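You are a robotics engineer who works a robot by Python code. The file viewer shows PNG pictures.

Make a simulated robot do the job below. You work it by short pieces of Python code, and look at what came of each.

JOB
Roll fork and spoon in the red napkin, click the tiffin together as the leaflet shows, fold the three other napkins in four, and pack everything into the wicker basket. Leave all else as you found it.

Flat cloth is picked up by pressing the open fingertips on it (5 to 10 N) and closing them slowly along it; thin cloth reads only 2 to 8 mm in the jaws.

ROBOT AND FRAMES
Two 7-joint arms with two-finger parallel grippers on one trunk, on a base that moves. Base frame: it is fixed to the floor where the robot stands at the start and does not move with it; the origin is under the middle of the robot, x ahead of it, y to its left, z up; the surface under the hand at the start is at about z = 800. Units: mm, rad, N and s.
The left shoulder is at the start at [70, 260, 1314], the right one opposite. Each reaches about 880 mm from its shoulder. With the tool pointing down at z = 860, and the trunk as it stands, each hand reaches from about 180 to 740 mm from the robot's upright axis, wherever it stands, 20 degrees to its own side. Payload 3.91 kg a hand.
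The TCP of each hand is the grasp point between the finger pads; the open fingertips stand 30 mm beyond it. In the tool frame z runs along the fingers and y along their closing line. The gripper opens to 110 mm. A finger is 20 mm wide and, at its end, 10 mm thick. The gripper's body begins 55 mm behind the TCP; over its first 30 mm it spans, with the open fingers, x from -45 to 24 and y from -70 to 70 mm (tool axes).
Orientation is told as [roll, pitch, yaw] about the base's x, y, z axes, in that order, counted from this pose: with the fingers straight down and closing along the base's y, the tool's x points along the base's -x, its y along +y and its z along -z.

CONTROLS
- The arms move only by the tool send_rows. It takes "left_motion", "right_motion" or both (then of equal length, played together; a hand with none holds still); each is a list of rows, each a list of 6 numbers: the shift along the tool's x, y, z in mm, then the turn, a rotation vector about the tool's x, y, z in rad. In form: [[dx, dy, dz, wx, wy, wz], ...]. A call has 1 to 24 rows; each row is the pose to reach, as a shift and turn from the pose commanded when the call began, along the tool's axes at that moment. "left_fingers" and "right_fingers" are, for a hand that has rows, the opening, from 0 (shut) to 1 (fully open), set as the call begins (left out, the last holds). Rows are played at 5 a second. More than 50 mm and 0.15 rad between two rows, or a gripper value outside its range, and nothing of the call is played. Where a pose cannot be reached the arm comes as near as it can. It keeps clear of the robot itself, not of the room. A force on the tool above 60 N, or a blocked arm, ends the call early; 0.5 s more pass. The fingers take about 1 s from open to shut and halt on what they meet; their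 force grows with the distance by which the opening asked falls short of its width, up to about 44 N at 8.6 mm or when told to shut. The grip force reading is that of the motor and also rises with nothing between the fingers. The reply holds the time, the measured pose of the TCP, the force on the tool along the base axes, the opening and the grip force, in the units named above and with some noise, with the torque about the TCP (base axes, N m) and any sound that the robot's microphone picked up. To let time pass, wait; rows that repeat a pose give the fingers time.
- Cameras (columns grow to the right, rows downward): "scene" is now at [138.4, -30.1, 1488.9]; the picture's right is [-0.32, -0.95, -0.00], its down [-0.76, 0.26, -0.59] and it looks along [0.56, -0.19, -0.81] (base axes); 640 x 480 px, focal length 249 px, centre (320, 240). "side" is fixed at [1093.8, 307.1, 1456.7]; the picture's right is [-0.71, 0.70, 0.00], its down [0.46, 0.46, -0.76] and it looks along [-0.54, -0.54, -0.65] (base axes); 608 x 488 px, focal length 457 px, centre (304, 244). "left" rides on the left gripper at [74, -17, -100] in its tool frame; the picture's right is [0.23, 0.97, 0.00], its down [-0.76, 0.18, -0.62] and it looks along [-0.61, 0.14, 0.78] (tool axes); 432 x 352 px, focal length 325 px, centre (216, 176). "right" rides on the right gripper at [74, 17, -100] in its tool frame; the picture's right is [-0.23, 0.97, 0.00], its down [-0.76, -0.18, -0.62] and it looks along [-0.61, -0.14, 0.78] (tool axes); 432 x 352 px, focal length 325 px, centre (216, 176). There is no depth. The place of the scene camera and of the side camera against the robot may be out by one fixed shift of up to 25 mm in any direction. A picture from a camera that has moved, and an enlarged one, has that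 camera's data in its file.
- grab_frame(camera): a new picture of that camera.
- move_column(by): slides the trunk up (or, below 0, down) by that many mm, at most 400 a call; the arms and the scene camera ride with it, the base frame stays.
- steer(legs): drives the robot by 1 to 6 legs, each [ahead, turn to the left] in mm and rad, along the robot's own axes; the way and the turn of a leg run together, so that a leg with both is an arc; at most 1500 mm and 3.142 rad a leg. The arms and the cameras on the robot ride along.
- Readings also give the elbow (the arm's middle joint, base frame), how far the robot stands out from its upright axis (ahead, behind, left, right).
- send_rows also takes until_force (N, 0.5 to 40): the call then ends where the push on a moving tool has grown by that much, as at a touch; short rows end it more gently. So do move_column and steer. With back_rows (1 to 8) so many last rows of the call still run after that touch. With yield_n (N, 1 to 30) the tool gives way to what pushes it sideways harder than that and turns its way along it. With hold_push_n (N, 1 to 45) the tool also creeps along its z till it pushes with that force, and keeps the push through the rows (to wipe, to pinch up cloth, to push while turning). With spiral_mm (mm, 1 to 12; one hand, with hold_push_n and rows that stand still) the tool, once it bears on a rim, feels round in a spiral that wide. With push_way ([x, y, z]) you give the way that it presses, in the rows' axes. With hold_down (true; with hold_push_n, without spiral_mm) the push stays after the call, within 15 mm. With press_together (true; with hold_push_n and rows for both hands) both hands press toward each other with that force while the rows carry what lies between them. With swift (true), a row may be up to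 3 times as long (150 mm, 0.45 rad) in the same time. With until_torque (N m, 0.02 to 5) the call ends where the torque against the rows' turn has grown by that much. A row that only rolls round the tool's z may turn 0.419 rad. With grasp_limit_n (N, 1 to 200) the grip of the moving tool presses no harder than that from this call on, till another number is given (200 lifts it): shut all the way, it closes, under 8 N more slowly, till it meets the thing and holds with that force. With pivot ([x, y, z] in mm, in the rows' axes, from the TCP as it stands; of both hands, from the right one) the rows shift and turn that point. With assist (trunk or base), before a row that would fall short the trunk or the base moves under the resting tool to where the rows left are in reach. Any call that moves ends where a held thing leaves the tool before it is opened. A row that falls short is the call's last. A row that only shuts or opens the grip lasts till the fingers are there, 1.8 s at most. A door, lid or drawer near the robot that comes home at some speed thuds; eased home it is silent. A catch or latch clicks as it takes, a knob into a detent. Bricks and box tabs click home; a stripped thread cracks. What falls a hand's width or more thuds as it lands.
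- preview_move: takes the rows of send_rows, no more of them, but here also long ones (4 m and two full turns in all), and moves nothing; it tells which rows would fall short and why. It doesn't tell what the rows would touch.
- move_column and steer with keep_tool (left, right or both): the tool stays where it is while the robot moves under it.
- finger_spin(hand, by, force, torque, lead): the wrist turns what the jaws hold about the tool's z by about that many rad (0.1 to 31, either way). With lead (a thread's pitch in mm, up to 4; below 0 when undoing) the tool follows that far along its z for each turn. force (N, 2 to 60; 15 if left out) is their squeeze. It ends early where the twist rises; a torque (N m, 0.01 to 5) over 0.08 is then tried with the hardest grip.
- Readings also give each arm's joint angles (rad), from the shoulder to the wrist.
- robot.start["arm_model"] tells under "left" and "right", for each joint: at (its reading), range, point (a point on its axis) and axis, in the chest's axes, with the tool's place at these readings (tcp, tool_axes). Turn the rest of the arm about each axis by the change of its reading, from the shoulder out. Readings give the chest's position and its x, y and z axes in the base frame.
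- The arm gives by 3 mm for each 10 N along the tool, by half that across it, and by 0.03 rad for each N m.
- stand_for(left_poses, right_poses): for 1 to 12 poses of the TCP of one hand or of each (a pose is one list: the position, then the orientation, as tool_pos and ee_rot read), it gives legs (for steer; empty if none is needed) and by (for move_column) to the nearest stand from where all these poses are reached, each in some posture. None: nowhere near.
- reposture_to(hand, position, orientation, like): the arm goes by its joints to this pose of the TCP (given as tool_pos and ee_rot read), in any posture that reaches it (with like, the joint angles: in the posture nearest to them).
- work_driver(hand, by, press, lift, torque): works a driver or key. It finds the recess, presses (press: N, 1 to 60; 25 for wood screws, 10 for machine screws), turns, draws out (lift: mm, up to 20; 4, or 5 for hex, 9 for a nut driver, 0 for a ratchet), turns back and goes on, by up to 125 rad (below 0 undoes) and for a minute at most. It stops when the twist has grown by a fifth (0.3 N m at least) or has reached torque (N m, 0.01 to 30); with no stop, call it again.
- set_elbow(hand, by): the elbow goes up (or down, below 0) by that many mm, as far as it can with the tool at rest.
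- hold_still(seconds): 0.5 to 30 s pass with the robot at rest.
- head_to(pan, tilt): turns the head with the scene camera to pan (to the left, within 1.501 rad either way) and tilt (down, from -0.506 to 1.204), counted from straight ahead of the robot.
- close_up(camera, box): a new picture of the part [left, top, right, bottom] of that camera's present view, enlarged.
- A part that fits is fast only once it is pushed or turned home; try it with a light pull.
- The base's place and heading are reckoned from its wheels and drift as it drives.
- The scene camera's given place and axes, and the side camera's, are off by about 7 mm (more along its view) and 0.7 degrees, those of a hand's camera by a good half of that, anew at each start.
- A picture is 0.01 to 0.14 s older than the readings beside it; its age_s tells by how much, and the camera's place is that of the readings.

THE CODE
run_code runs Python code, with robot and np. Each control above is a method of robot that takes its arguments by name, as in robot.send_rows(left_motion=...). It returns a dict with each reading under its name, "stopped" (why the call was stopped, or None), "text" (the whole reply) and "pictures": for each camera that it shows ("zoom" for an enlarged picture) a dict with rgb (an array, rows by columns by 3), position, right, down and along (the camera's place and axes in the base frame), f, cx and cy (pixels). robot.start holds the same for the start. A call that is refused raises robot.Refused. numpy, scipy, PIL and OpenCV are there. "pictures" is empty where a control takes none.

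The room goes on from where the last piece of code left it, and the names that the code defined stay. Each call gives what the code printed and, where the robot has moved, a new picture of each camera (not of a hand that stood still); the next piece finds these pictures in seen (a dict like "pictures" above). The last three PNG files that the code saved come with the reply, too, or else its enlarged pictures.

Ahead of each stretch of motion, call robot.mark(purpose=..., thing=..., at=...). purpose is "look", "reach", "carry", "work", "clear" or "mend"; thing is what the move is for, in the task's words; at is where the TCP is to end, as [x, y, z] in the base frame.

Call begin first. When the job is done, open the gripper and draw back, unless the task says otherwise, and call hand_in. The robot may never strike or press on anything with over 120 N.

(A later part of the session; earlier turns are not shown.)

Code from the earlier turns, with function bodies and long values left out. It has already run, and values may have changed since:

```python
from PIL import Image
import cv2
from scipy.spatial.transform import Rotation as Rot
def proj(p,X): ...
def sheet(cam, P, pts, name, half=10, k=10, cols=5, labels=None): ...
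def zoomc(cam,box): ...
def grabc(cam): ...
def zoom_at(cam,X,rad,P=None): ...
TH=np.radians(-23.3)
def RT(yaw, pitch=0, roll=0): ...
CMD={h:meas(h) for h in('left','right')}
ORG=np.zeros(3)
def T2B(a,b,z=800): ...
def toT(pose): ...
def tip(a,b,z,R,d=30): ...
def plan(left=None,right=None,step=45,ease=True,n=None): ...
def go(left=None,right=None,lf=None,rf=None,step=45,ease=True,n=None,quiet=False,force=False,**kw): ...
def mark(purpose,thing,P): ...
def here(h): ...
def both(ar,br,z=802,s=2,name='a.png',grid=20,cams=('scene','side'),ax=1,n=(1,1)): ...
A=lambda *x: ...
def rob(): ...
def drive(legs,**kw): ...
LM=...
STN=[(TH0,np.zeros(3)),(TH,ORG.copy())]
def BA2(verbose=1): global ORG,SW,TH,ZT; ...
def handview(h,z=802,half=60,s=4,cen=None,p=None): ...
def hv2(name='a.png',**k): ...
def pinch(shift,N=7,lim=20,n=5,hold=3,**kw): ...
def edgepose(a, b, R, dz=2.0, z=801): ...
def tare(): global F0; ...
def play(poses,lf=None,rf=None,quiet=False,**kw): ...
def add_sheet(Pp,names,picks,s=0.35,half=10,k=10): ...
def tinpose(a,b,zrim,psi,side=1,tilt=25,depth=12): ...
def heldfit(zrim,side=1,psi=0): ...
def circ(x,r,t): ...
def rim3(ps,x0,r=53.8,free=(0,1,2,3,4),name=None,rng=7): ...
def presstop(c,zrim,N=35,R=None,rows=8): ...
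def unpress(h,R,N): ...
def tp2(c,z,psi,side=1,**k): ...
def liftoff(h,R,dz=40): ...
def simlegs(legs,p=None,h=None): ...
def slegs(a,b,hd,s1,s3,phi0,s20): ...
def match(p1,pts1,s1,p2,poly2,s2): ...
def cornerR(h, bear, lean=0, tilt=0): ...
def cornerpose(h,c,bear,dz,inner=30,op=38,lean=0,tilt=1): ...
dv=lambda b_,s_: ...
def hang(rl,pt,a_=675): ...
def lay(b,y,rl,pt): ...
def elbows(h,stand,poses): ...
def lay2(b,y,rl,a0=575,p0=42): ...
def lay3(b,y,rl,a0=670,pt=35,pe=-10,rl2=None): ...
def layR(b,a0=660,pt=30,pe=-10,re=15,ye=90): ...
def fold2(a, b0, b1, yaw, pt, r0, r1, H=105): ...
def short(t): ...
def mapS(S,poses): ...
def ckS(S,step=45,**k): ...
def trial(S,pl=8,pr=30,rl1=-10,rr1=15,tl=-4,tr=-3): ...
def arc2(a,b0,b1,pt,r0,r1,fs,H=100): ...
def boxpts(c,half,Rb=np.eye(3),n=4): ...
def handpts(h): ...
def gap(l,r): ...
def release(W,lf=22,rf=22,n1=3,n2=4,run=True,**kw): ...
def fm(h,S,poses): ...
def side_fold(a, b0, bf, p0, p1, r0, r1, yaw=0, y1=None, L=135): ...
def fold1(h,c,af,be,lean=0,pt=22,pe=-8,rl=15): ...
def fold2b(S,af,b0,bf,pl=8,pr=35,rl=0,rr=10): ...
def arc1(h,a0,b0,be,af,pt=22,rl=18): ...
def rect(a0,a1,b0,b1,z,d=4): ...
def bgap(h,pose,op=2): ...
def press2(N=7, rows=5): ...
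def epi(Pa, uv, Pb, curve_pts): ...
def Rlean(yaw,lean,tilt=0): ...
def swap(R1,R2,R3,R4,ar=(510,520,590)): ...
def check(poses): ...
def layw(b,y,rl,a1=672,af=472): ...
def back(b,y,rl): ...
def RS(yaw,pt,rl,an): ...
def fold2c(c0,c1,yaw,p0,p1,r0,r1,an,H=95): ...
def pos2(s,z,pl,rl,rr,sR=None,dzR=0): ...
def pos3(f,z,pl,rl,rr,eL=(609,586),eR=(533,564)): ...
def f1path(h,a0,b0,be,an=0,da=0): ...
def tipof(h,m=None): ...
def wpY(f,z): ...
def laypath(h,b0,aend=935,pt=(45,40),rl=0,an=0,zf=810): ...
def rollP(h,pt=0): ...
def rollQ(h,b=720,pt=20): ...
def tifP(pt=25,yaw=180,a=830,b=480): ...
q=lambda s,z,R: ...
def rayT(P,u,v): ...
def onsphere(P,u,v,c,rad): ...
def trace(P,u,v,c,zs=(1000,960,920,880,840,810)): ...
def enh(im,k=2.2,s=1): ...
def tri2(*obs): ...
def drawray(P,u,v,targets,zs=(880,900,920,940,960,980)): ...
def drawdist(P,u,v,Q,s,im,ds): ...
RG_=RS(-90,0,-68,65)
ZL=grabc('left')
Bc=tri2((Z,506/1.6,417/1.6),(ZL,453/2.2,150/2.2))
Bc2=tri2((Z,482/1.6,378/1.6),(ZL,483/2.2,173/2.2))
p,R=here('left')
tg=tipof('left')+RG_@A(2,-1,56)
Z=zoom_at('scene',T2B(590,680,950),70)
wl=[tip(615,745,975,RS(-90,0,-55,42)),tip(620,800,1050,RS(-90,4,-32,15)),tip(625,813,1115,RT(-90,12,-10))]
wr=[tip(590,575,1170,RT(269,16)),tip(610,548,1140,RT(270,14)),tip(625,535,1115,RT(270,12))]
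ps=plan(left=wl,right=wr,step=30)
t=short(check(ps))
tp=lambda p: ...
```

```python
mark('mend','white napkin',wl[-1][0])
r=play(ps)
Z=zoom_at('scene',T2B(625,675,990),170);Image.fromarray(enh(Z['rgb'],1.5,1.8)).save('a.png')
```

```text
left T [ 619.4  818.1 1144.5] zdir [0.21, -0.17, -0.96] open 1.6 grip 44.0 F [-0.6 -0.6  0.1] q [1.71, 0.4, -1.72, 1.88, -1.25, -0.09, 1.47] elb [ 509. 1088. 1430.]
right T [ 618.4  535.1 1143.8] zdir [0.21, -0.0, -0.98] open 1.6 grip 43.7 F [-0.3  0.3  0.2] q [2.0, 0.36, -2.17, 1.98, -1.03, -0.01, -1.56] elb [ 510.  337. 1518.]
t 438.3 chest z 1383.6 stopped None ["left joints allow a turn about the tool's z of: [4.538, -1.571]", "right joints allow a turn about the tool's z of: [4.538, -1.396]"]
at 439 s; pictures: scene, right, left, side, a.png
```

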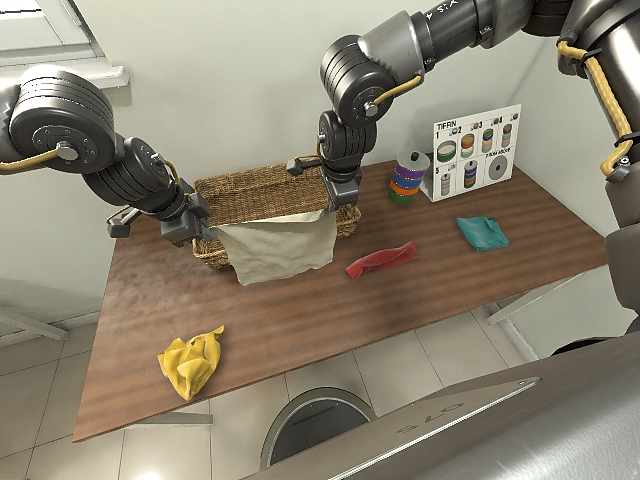

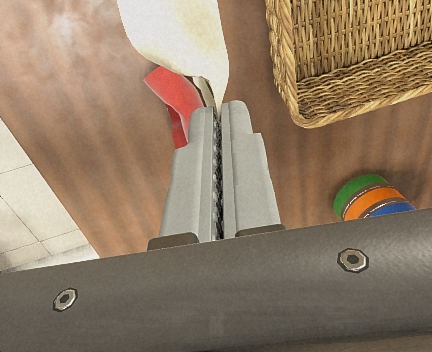

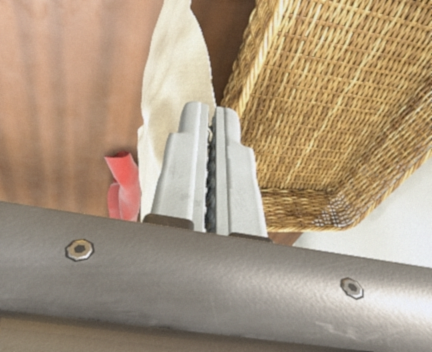

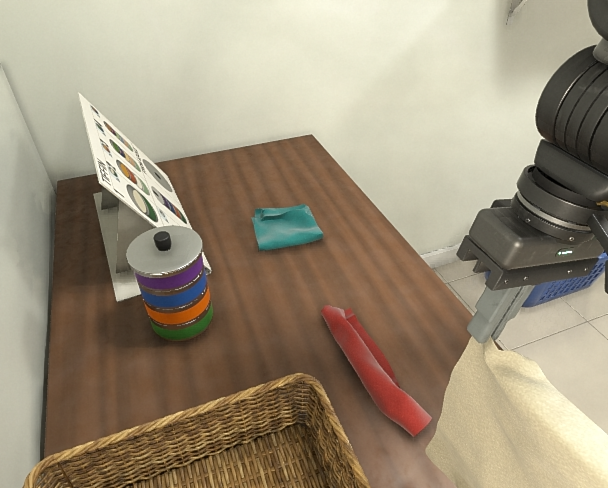

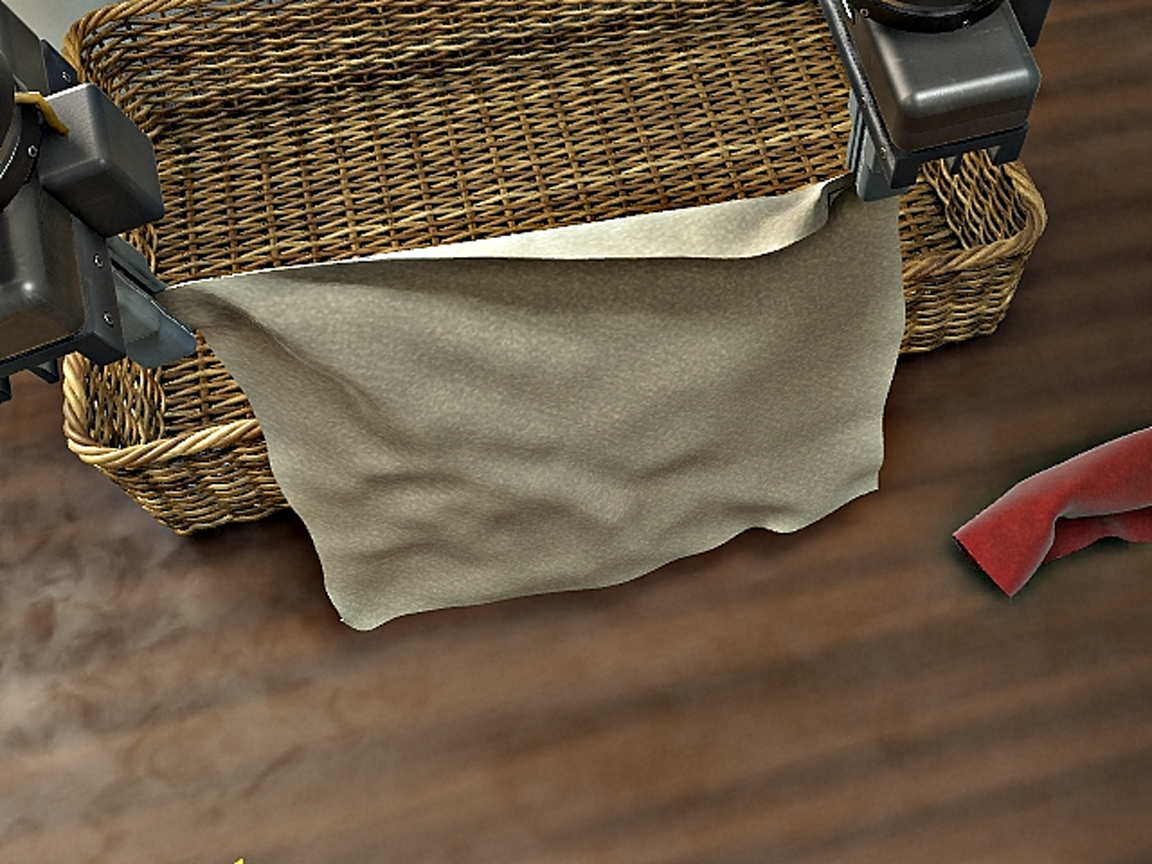

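```python
g=tipof('right')
z1=zoom_at('scene',T2B(*(g+A(0,25,-15))),30);z2=zoom_at('side',T2B(*(g+A(0,20,-15))),45);z3=zoomc('right',[130,0,290,130])
Image.fromarray(np.hstack([cv2.resize(enh(z['rgb'],1.8),(640,500)) for z in(z1,z2)])).save('a.png');Image.fromarray(enh(z3['rgb'],1.8,2)).save('b.png')
```

```text
at 439 s; pictures: a.png, b.png
```

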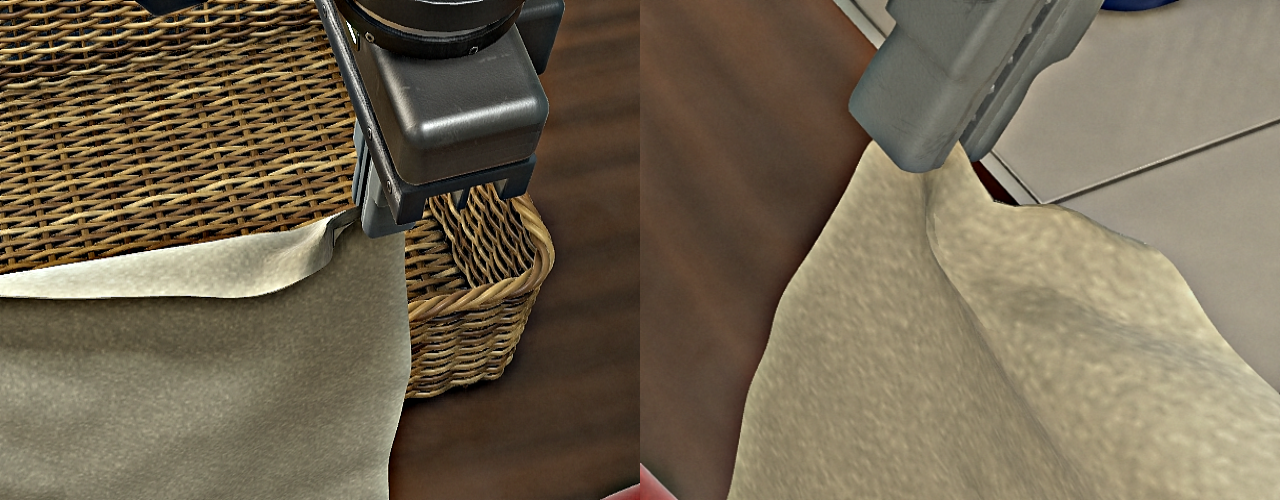

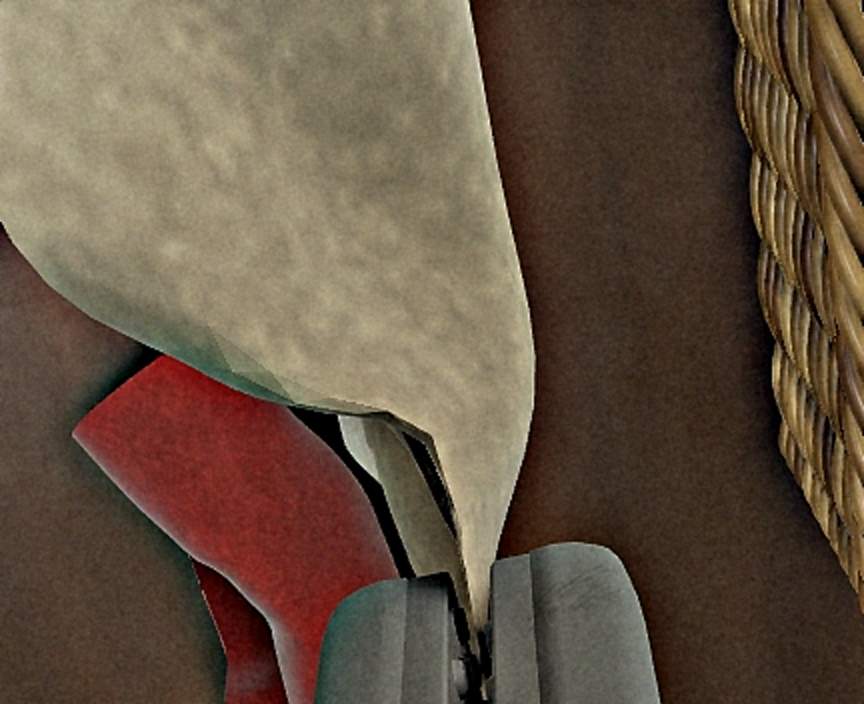

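```python
def ona(P,u,v,a):
    o,d=rayT(P,u,v);return (o+(a-o[0])/d[0]*d).round()
for uv in[(345,622),(450,606),(620,582),(780,532),(878,490)]: print([ona(Z,uv[0]/1.8,uv[1]/1.8,a) for a in(610,625)])
def hw(a,z,pt,sp=280,bc=674): return tip(a,bc+sp/2,z,RT(-90,pt,-10)),tip(a,bc-sp/2,z,RT(270,pt))
H=[hw(622,1095,12),hw(596,1062,12),hw(545,1005,10),hw(492,950,8),hw(492,925,6),hw(535,890,4),hw(590,850,2),hw(615,816,0)]
ps=plan(left=[x[0] for x in H],right=[x[1] for x in H],step=25);print(short(check(ps)))
```

```text
[array([610., 802., 902.]), array([625., 807., 876.])]
[array([610., 754., 890.]), array([625., 757., 864.])]
[array([610., 670., 867.]), array([625., 669., 840.])]
[array([610., 583., 874.]), array([625., 579., 846.])]
[array([610., 529., 889.]), array([625., 522., 863.])]
OK
at 439 s; pictures: scene, side
```

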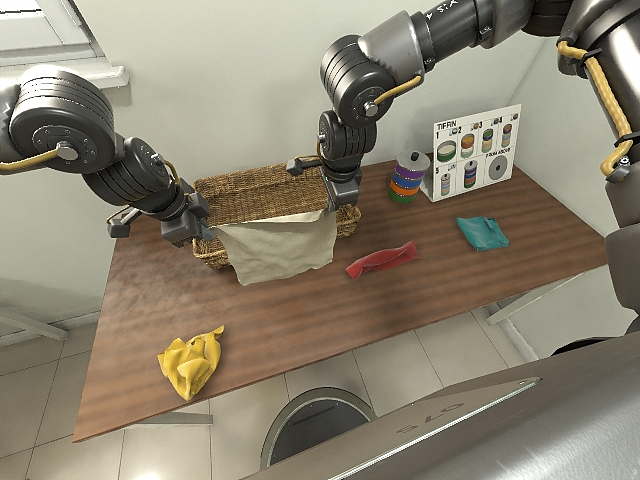

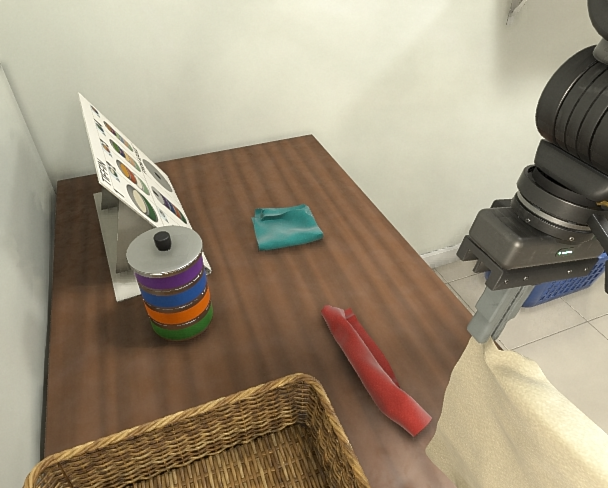

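```python
H=[hw(648,1092,12,278),hw(622,1054,12,278),hw(565,998,10,278),hw(497,942,8,278)]
mark('mend','white napkin',H[-1][0][0])
r=go(left=[x[0] for x in H],right=[x[1] for x in H],step=25)
both((420,720),(480,880),802,2.2,'a.png',cams=('scene',))
Image.fromarray(np.hstack([handview('left'),handview('right')])).save('b.png')
```

```text
left T [492.2 818.2 971.7] zdir [0.14, -0.17, -0.98] open 1.6 grip 43.6 F [-0.2  0.   0. ] q [1.36, 0.4, -1.9, 2.08, -1.12, -0.51, 1.56] elb [ 501. 1087. 1297.]
right T [493.1 534.7 972.4] zdir [0.14, 0.0, -0.99] open 1.6 grip 43.5 F [0.  0.4 0. ] q [1.55, 0.34, -2.2, 2.14, -1.05, -0.48, -1.38] elb [ 538.  347. 1357.]
t 441.4 chest z 1383.3 stopped None ["left joints allow a turn about the tool's z of: [4.712, -1.396]", "right joints allow a turn about the tool's z of: [4.363, -1.571]"]
at 442 s; pictures: scene, right, left, side, a.png, b.png
```

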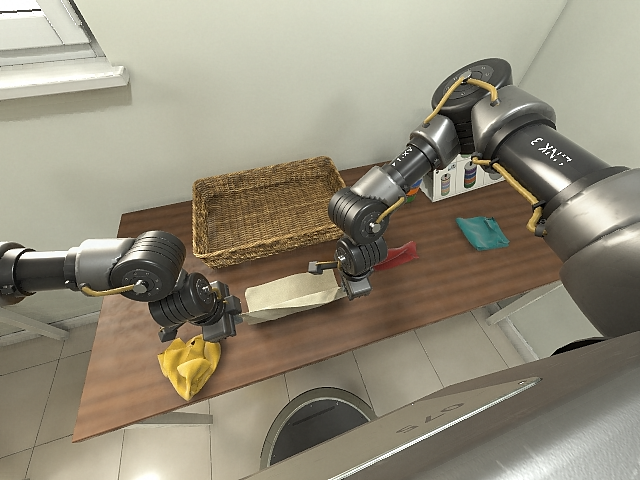

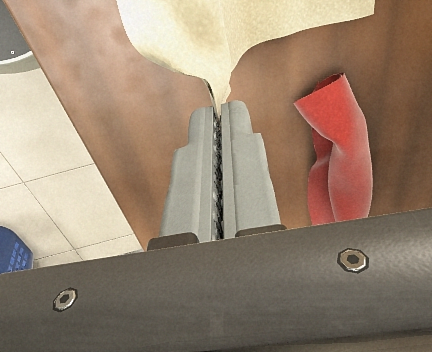

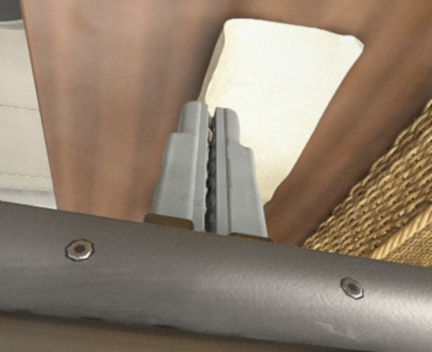

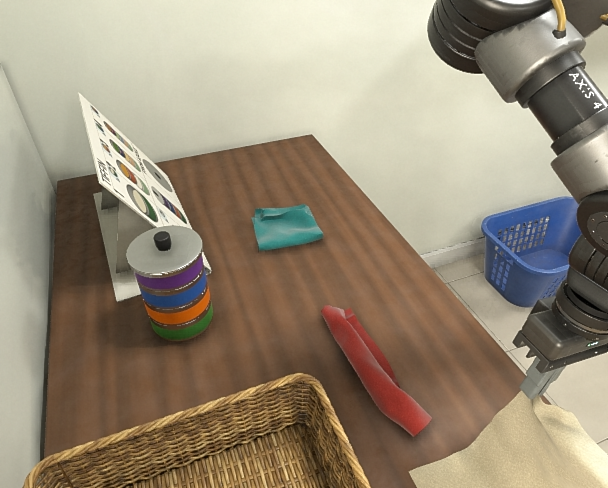

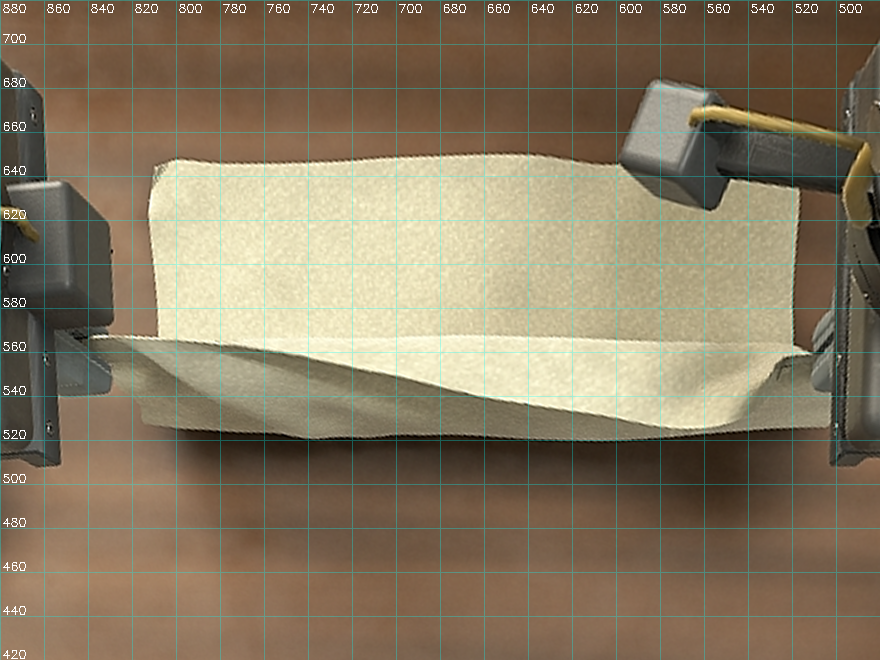

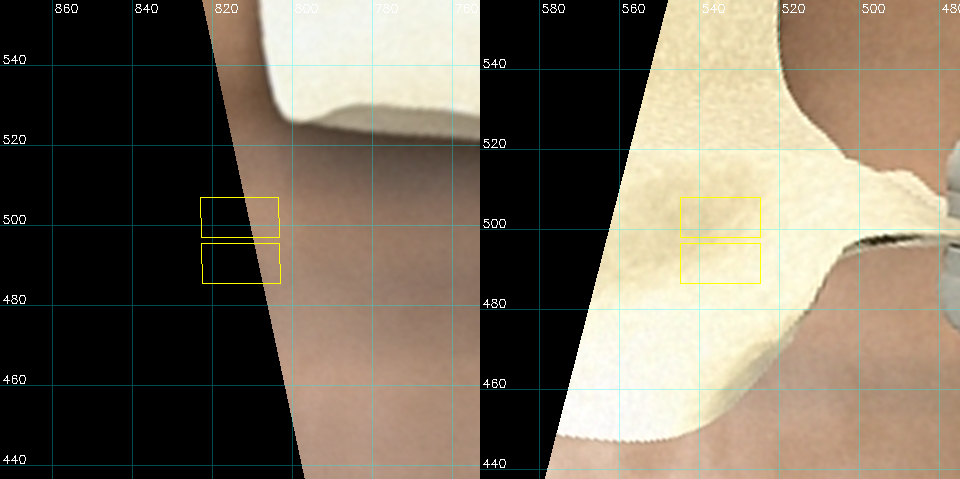

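```python
H=[hw(503,922,6,278,673),hw(540,890,4,278,672),hw(588,850,2,278,672),hw(619,817,0,278,672)]
mark('mend','white napkin',H[-1][0][0])
r=go(left=[x[0] for x in H],right=[x[1] for x in H],step=25)
both((420,720),(480,880),804,2.2,'a.png',cams=('scene',))
Image.fromarray(np.hstack([handview('left'),handview('right')])).save('b.png')
```

```text
left T [618.7 816.5 846.5] zdir [0.0, -0.18, -0.98] open 1.6 grip 44.2 F [-0.5  0.1  0.1] q [1.19, 0.22, -1.94, 1.17, -0.88, -0.07, 0.93] elb [ 499. 1021. 1234.]
right T [618.9 532.9 847.2] zdir [0.0, 0.0, -1.0] open 1.6 grip 43.9 F [-0.7  0.5  0.1] q [1.3, 0.25, -2.17, 1.27, -0.87, -0.08, -2.04] elb [ 526.  381. 1267.]
t 444.6 chest z 1384.1 stopped None ["left joints allow a turn about the tool's z of: [4.363, -3.84]", "right joints allow a turn about the tool's z of: [5.585, -1.222]"]
at 445 s; pictures: scene, right, left, side, a.png, b.png
```

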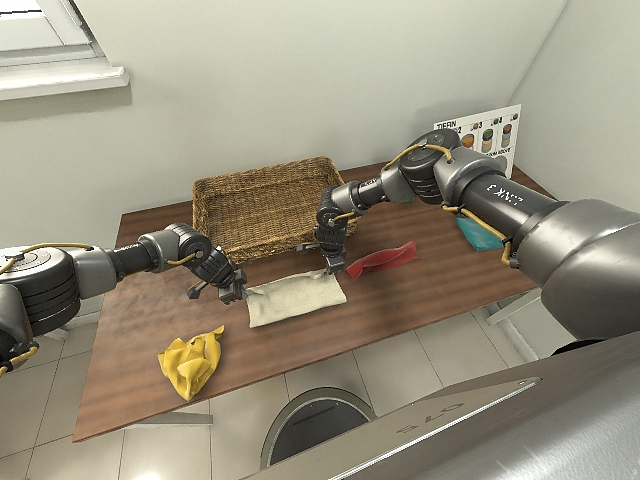

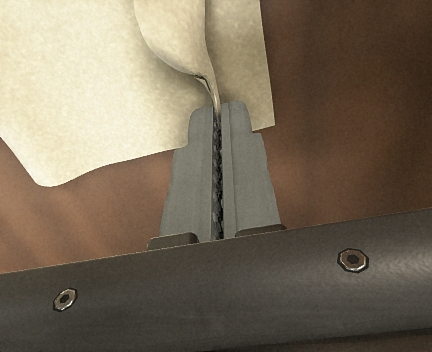

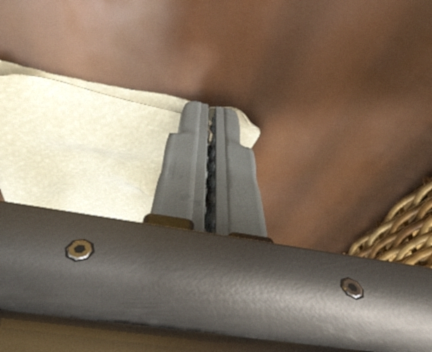

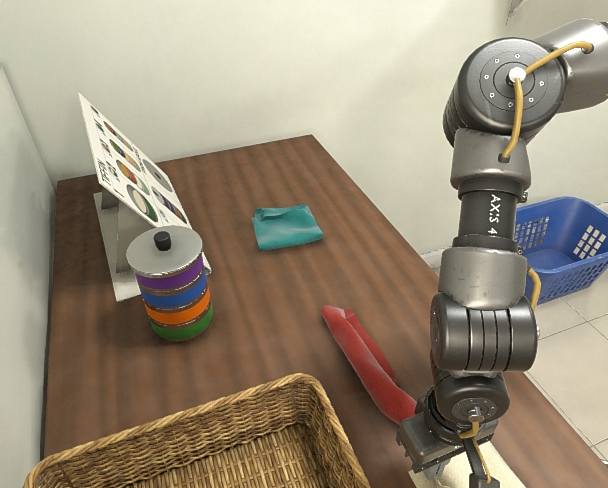

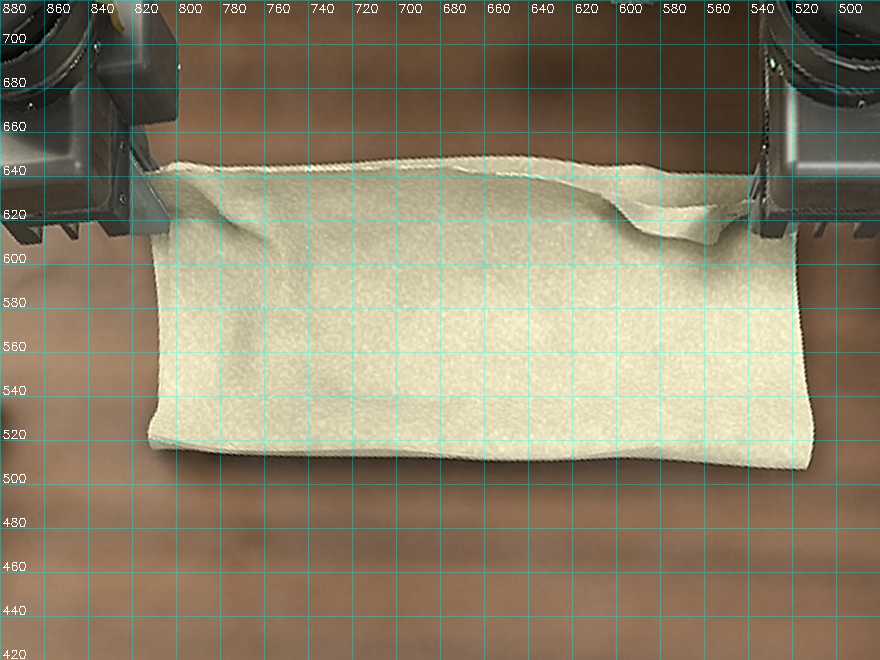

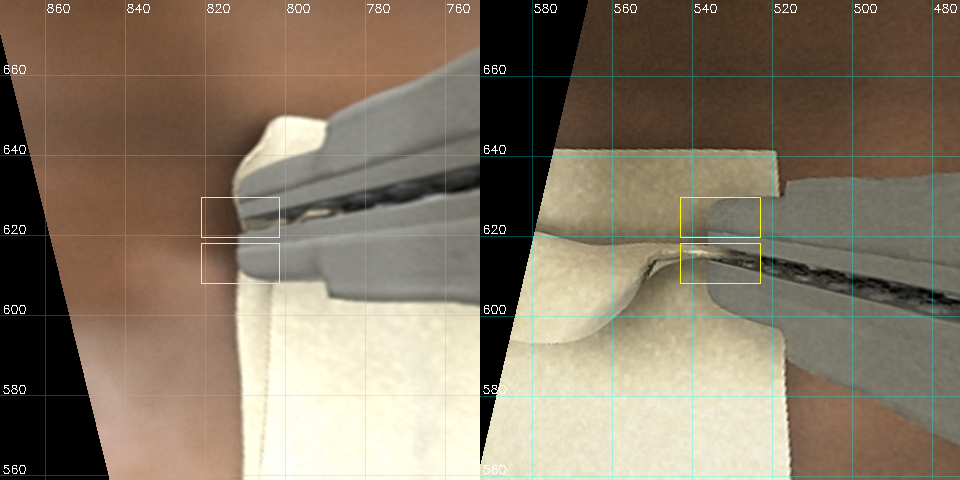

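```python
H=[hw(628,816,3,280,672),hw(652,817,10,282,672),hw(660,860,14,290,672)]
W={'left':[x[0] for x in H],'right':[x[1] for x in H]}
print([bgap(h,w,22) for h in W for w in W[h]])
mark('clear','white napkin',H[-1][0][0])
r=release(W)
both((420,720),(480,880),804,2.2,'a.png',cams=('scene',))
Image.fromarray(np.hstack([handview('left'),handview('right')])).save('b.png')
```

```text
[35, 22, 51, 35, 23, 52]
OK [149.2, 149.7, 150.3, 150.2, 153.2, 157.4, 159.7]
left T [652.5 821.7 888.4] zdir [0.24, -0.17, -0.96] open 21.6 grip 0.1 F [-0.3 -0.5  0.4] q [1.26, 0.3, -1.93, 1.37, -0.78, -0.32, 0.99] elb [ 502. 1052. 1259.]
right T [652.  526.3 888.7] zdir [0.24, -0.0, -0.97] open 21.6 grip 0.2 F [-0.2  0.5 -0.2] q [1.38, 0.32, -2.16, 1.46, -0.81, -0.34, -1.98] elb [ 529.  354. 1296.]
t 446.5 chest z 1384.4 stopped None ["left joints allow a turn about the tool's z of: [4.363, -4.189]", "right joints allow a turn about the tool's z of: [6.283, -1.222]"]
at 446 s; pictures: scene, right, left, side, a.png, b.png
```

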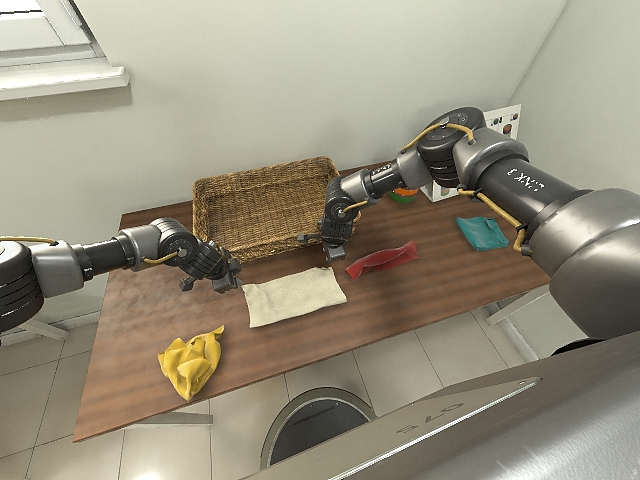

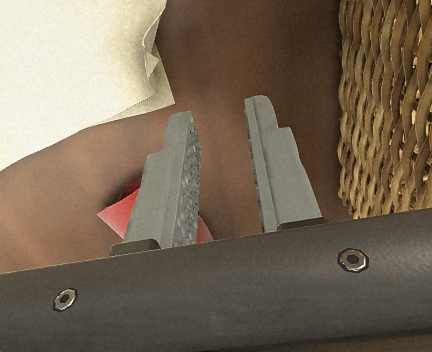

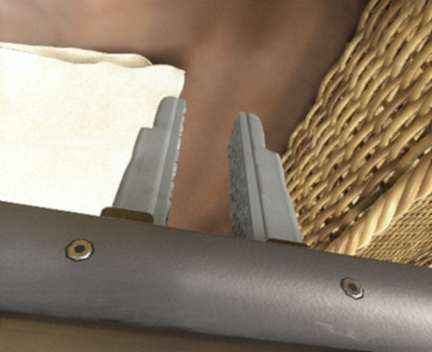

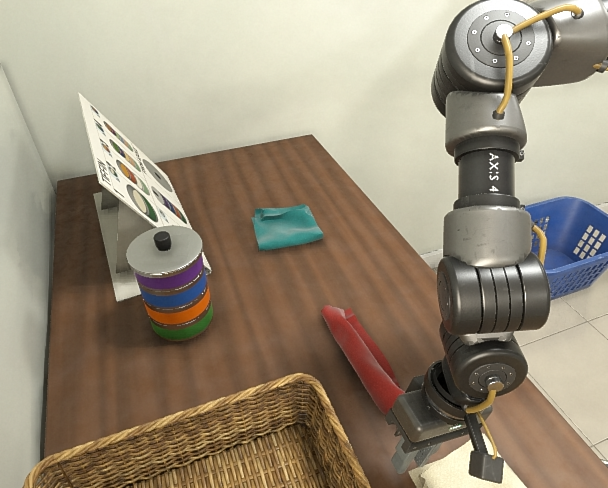

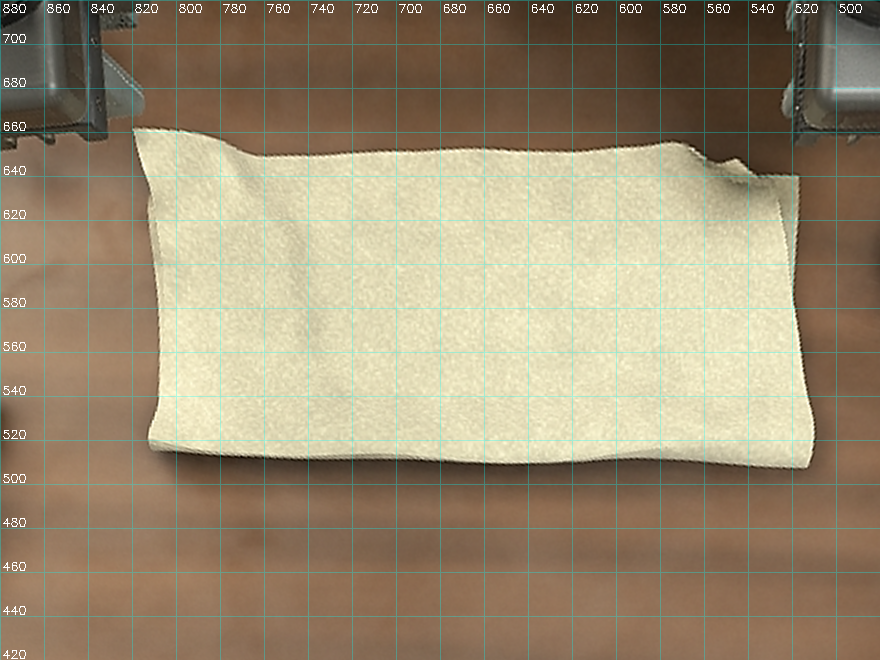

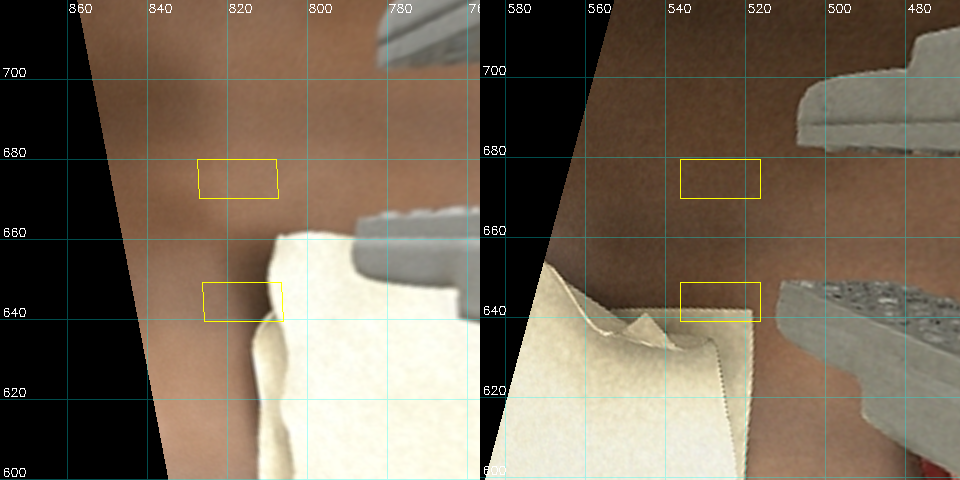

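```python
RLn=RS(0,35,-3,0);RRf=RS(180,0,-3,0)
hovL=edgepose(534,803,RLn,1);hovR=tip(626,803,802,RRf)
print(gap(hovL,hovR),bgap('right',hovR,40))
for hd in (2,8,12,16,20):
    S=(92,696,hd,1384);print(hd,fm('left',S,[hovL]),fm('right',S,[hovR]))
# in the basket: pair turned by -90
def pairB(a,bc,z,pt,sp=90,lean=35,dzl=5):
    Ry=Rot.from_euler('y',-pt,degrees=True).as_matrix()
    Rl=Ry@Rlean(-90,lean);Rr=Ry@Rlean(90,0)
    pl=A(a,bc+sp/2,z)+Ry@A(0,0,dzl)
    return tip(*pl,Rl),tip(a,bc-sp/2,z,Rr)
BP=[(760,1205,25),(880,1205,28),(895,1100,25),(930,1055,28),(990,1000,32),(1050,950,38),(1040,925,36),(1000,895,32),(955,860,26),(925,828,20),(895,828,16)]
for S in [(266,660,0,1384),(266,680,0,1384),(266,680,0,1428),(266,700,0,1384)]:
    Q=[pairB(a,655,z,p) for a,z,p in BP]
    print(S,fm('left',S,[q[0] for q in Q]),fm('right',S,[q[1] for q in Q]))
print([gap(*q) for q in Q][:2],[bgap('left',q[0]) for q in Q],[bgap('right',q[1]) for q in Q])
```

```text
52.4 21
2 9 0
8 9 3
12 9 6
16 9 8
20 9 9
(266, 660, 0, 1384) 12347989999 12489888989
(266, 680, 0, 1384) 12347879999 11379999999
(266, 680, 0, 1428) 12368003758 11599638979
(266, 700, 0, 1384) 12347669998 11379999999
[58.6, 58.6] [289, 317, 226, 194, 139, 63, 53, 61, 50, 44, 45] [290, 318, 235, 208, 139, 63, 54, 84, 102, 76, 56]
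at 446 s; pictures: none, as the robot has not moved
```

```python
mark('mend','white napkin',(600,950,888))
r=drive([[0,float(np.radians(14))]])
STN.append((TH,ORG.copy()));CUR=len(STN)-1; Psc=grabc('scene')
names=['leaf','leafTL','leafTR','tFL']
sheet('scene',Psc,[proj(Psc,T2B(*LM[n])) for n in names],'b.png',labels=names,cols=4)
```

```text
left T [605.  954.1 888.3] zdir [0.28, -0.1, -0.96] open 21.6 grip 0.0 F [-0.1 -0.6  0.3] q [1.25, 0.3, -1.93, 1.38, -0.78, -0.33, 1.0] elb [ 400. 1142. 1259.]
right T [678.  668.6 888.6] zdir [0.23, 0.06, -0.97] open 21.6 grip 0.1 F [-0.3  0.1 -0.1] q [1.38, 0.32, -2.16, 1.45, -0.81, -0.34, -1.98] elb [ 600.  472. 1297.]
t 447.9 chest z 1384.4 stopped None []
robot (array([  93.7,  695. , 1384.4]), np.float64(15.854161020127654))
at 448 s; pictures: scene, right, left, side, b.png
```

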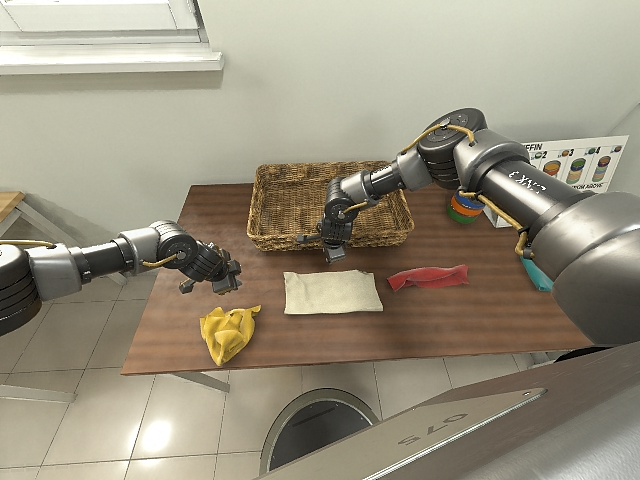

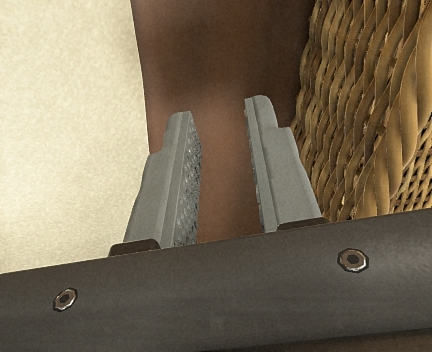

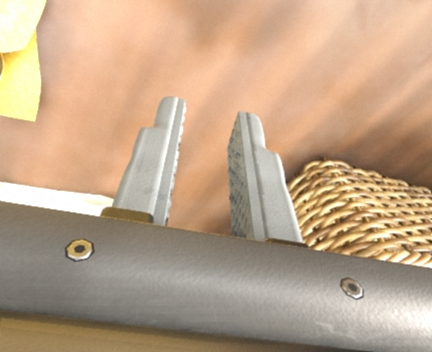

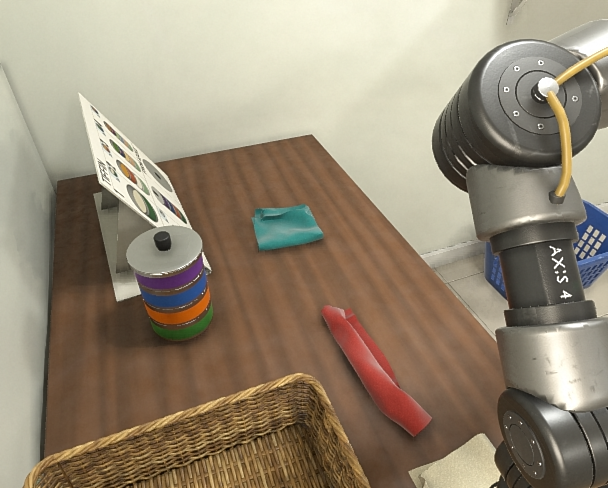

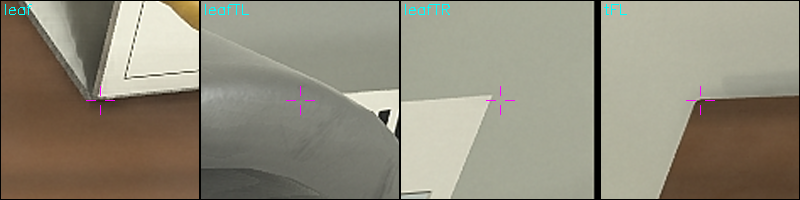

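```python
add_sheet(Psc,names,{'leaf':(94,99),'leafTR':(491,95),'tFL':(696,100)});BA2(0)
print(np.degrees(TH),ORG,rob())
both((470,700),(700,900),803,3.2,'a.png',cams=('scene',))
hovL=edgepose(534,803,RLn,28);hovR=tip(626,803,832,RRf)
wl=[tip(560,900,885,RT(-45,22,-6)),hovL];wr=[tip(645,740,880,RT(235,6,0)),hovR]
ps=plan(left=wl,right=wr,step=35);print(short(check(ps)),[gap(l,r) for l,r in zip(ps['left'],ps['right'])],[bgap('right',toT(p),40) for p in ps['right']])
```

```text
-25.25718720169545 [-37.   14.5   0. ] (array([  93.2,  694.4, 1384.4]), np.float64(15.776967422353092))
OK [151.4, 141.4, 134.7, 131.8, 128.9, 109.3, 92.6, 80.2, 71.9, 63.4, 50.9, 41.6, 40.1, 42.0, 48.3, 47.9, 50.3, 52.5] [21, 26, 30, 33, 37, 42, 46, 51, 55, 60, 65, 69, 69, 69, 69, 61, 51, 47]
at 448 s; pictures: scene, side, a.png
```

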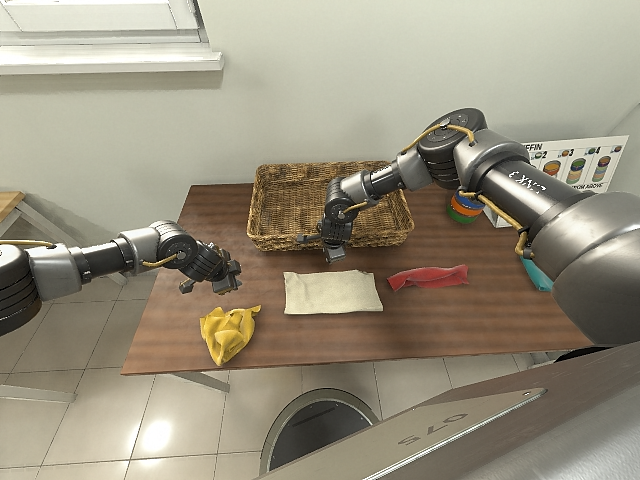

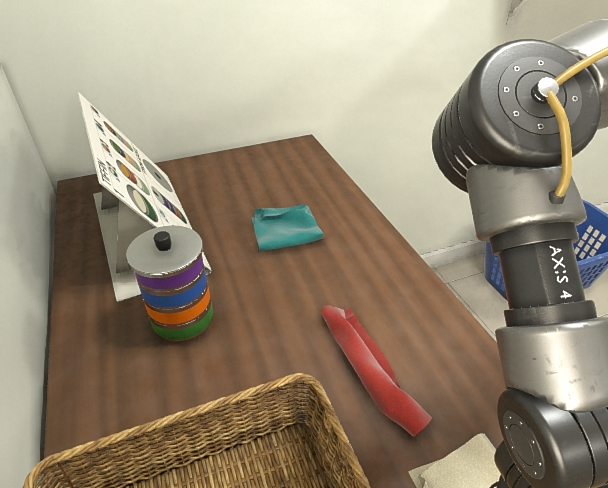

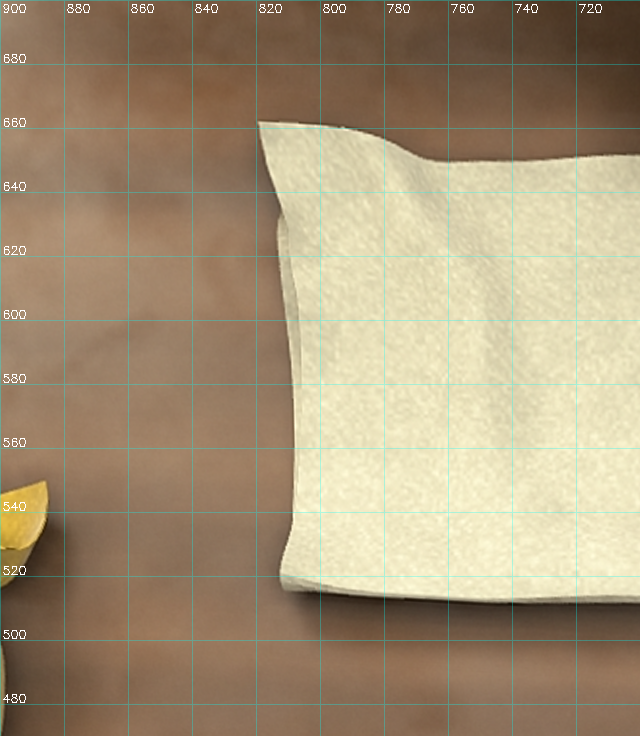

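```python
hovL=edgepose(532,802,RLn,28);hovR=tip(623,805,832,RRf)
wl[-1]=hovL;wr[-1]=hovR
mark('mend','white napkin',hovR[0])
r=go(left=wl,right=wr,step=35,lf=40,rf=40)
hv2('b.png')
```

```text
left T [522.6 804.2 859.1] zdir [0.58, -0.04, -0.82] open 39.6 grip 0.1 F [ 0.5 -0.8  1.1] q [0.87, 0.2, -1.8, 1.63, -0.45, -1.14, 2.06] elb [ 351. 1085. 1137.]
right T [622.3 807.8 862.6] zdir [-0.0, -0.06, -1.0] open 39.6 grip 0.1 F [-0.4  0.1  0.2] q [1.13, -0.12, -1.74, 0.71, -1.23, -0.22, -0.46] elb [ 531.  629. 1223.]
t 451.9 chest z 1384.6 stopped None ["left joints allow a turn about the tool's z of: [6.109, -3.142]", "right joints allow a turn about the tool's z of: [5.236, -3.142]"]
at 452 s; pictures: scene, right, left, side, b.png
```

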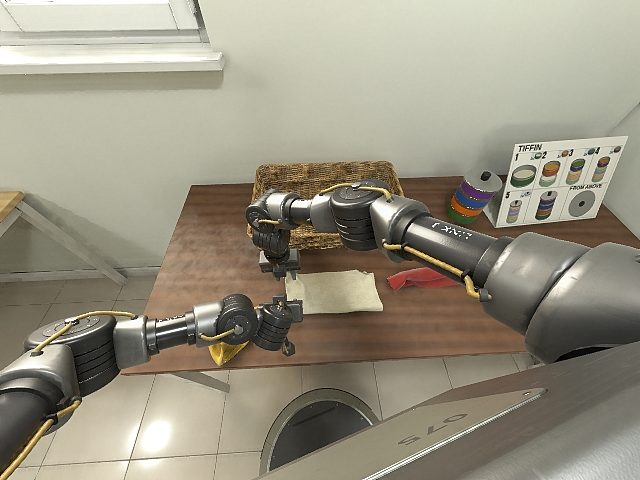

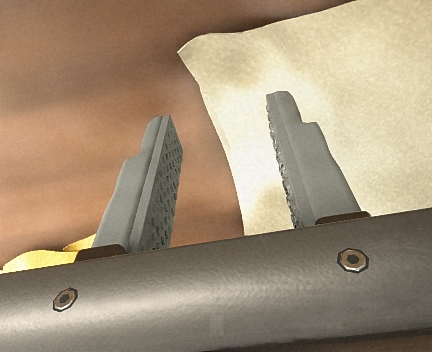

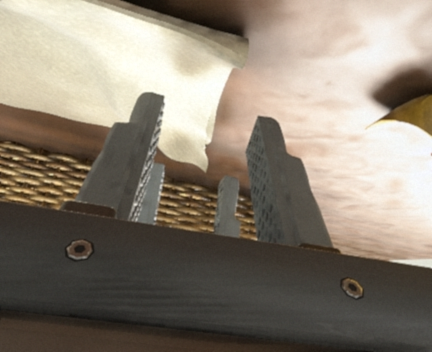

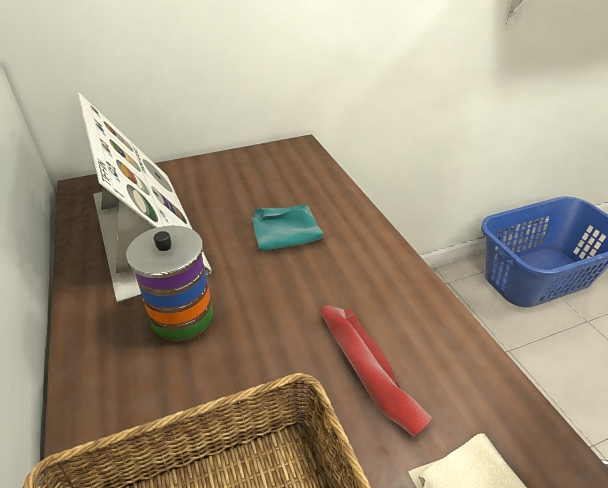

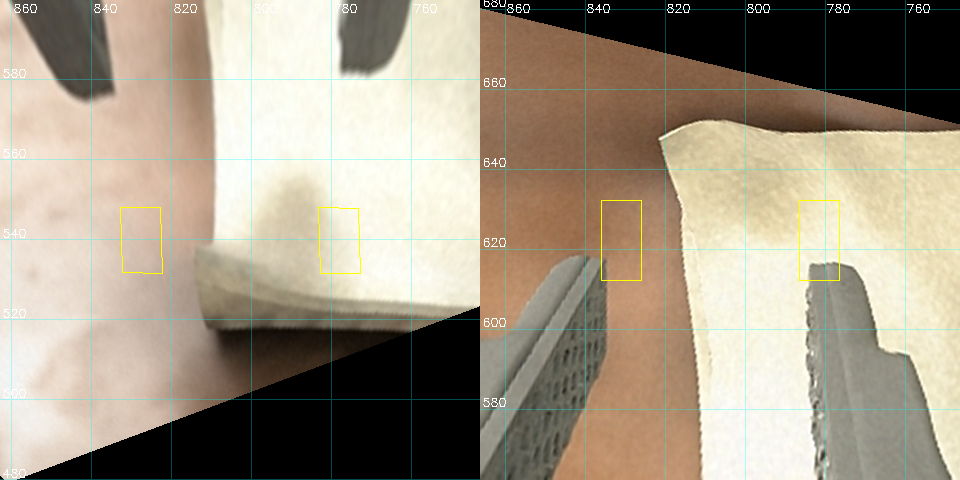

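```python
tare()
mark('mend','white napkin',(623,788,832))
go(left=[edgepose(533,802,RLn,4)],right=[tip(623,806,806,RRf)],step=20,quiet=True)
r=press2(7)
r=pinch({'left':(0,-18),'right':(0,-18)},N=7,lim=40,n=6)
z1=zoomc('left',[130,20,330,183]);z2=zoomc('right',[120,20,320,183])
Image.fromarray(np.hstack([enh(z['rgb'],1.6,1.5) for z in(z1,z2)])).save('a.png')
```

```text
left T [526.3 803.5 831.6] zdir [0.58, -0.04, -0.82] open 39.8 grip 0.1 F [-3.3  0.3  7.6] q [0.88, 0.16, -1.9, 1.53, -0.35, -1.07, 2.05] elb [ 356. 1073. 1136.]
right T [623.6 807.1 831.4] zdir [0.01, -0.05, -1.0] open 39.6 grip 0.1 F [ 1.6 -0.5  7.3] q [1.08, -0.18, -1.78, 0.54, -1.14, -0.18, -0.55] elb [ 512.  646. 1206.]
t 453.9 chest z 1383.9 stopped None ["left joints allow a turn about the tool's z of: [5.934, -2.967]", "right joints allow a turn about the tool's z of: [5.236, -2.967]"]
{'left': [0.26, 0.21, 0.14], 'right': [0.16, -0.09, -0.03]}
left T [529.2 785.3 832. ] zdir [0.58, -0.05, -0.81] open 2.0 grip 43.7 F [3.6 0.4 6.8] q [0.87, 0.12, -1.88, 1.5, -0.34, -1.08, 2.04] elb [ 357. 1058. 1131.]
right T [621.7 789.9 832.9] zdir [-0.0, -0.05, -1.0] open 1.8 grip 44.0 F [-3.3  0.3  8.1] q [1.09, -0.1, -1.76, 0.68, -1.16, -0.22, -0.51] elb [ 527.  620. 1205.]
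t 455.9 chest z 1383.8 stopped None ["left joints allow a turn about the tool's z of: [5.934, -2.967]", "right joints allow a turn about the tool's z of: [5.411, -2.967]"]
at 456 s; pictures: scene, right, left, side, a.png
```

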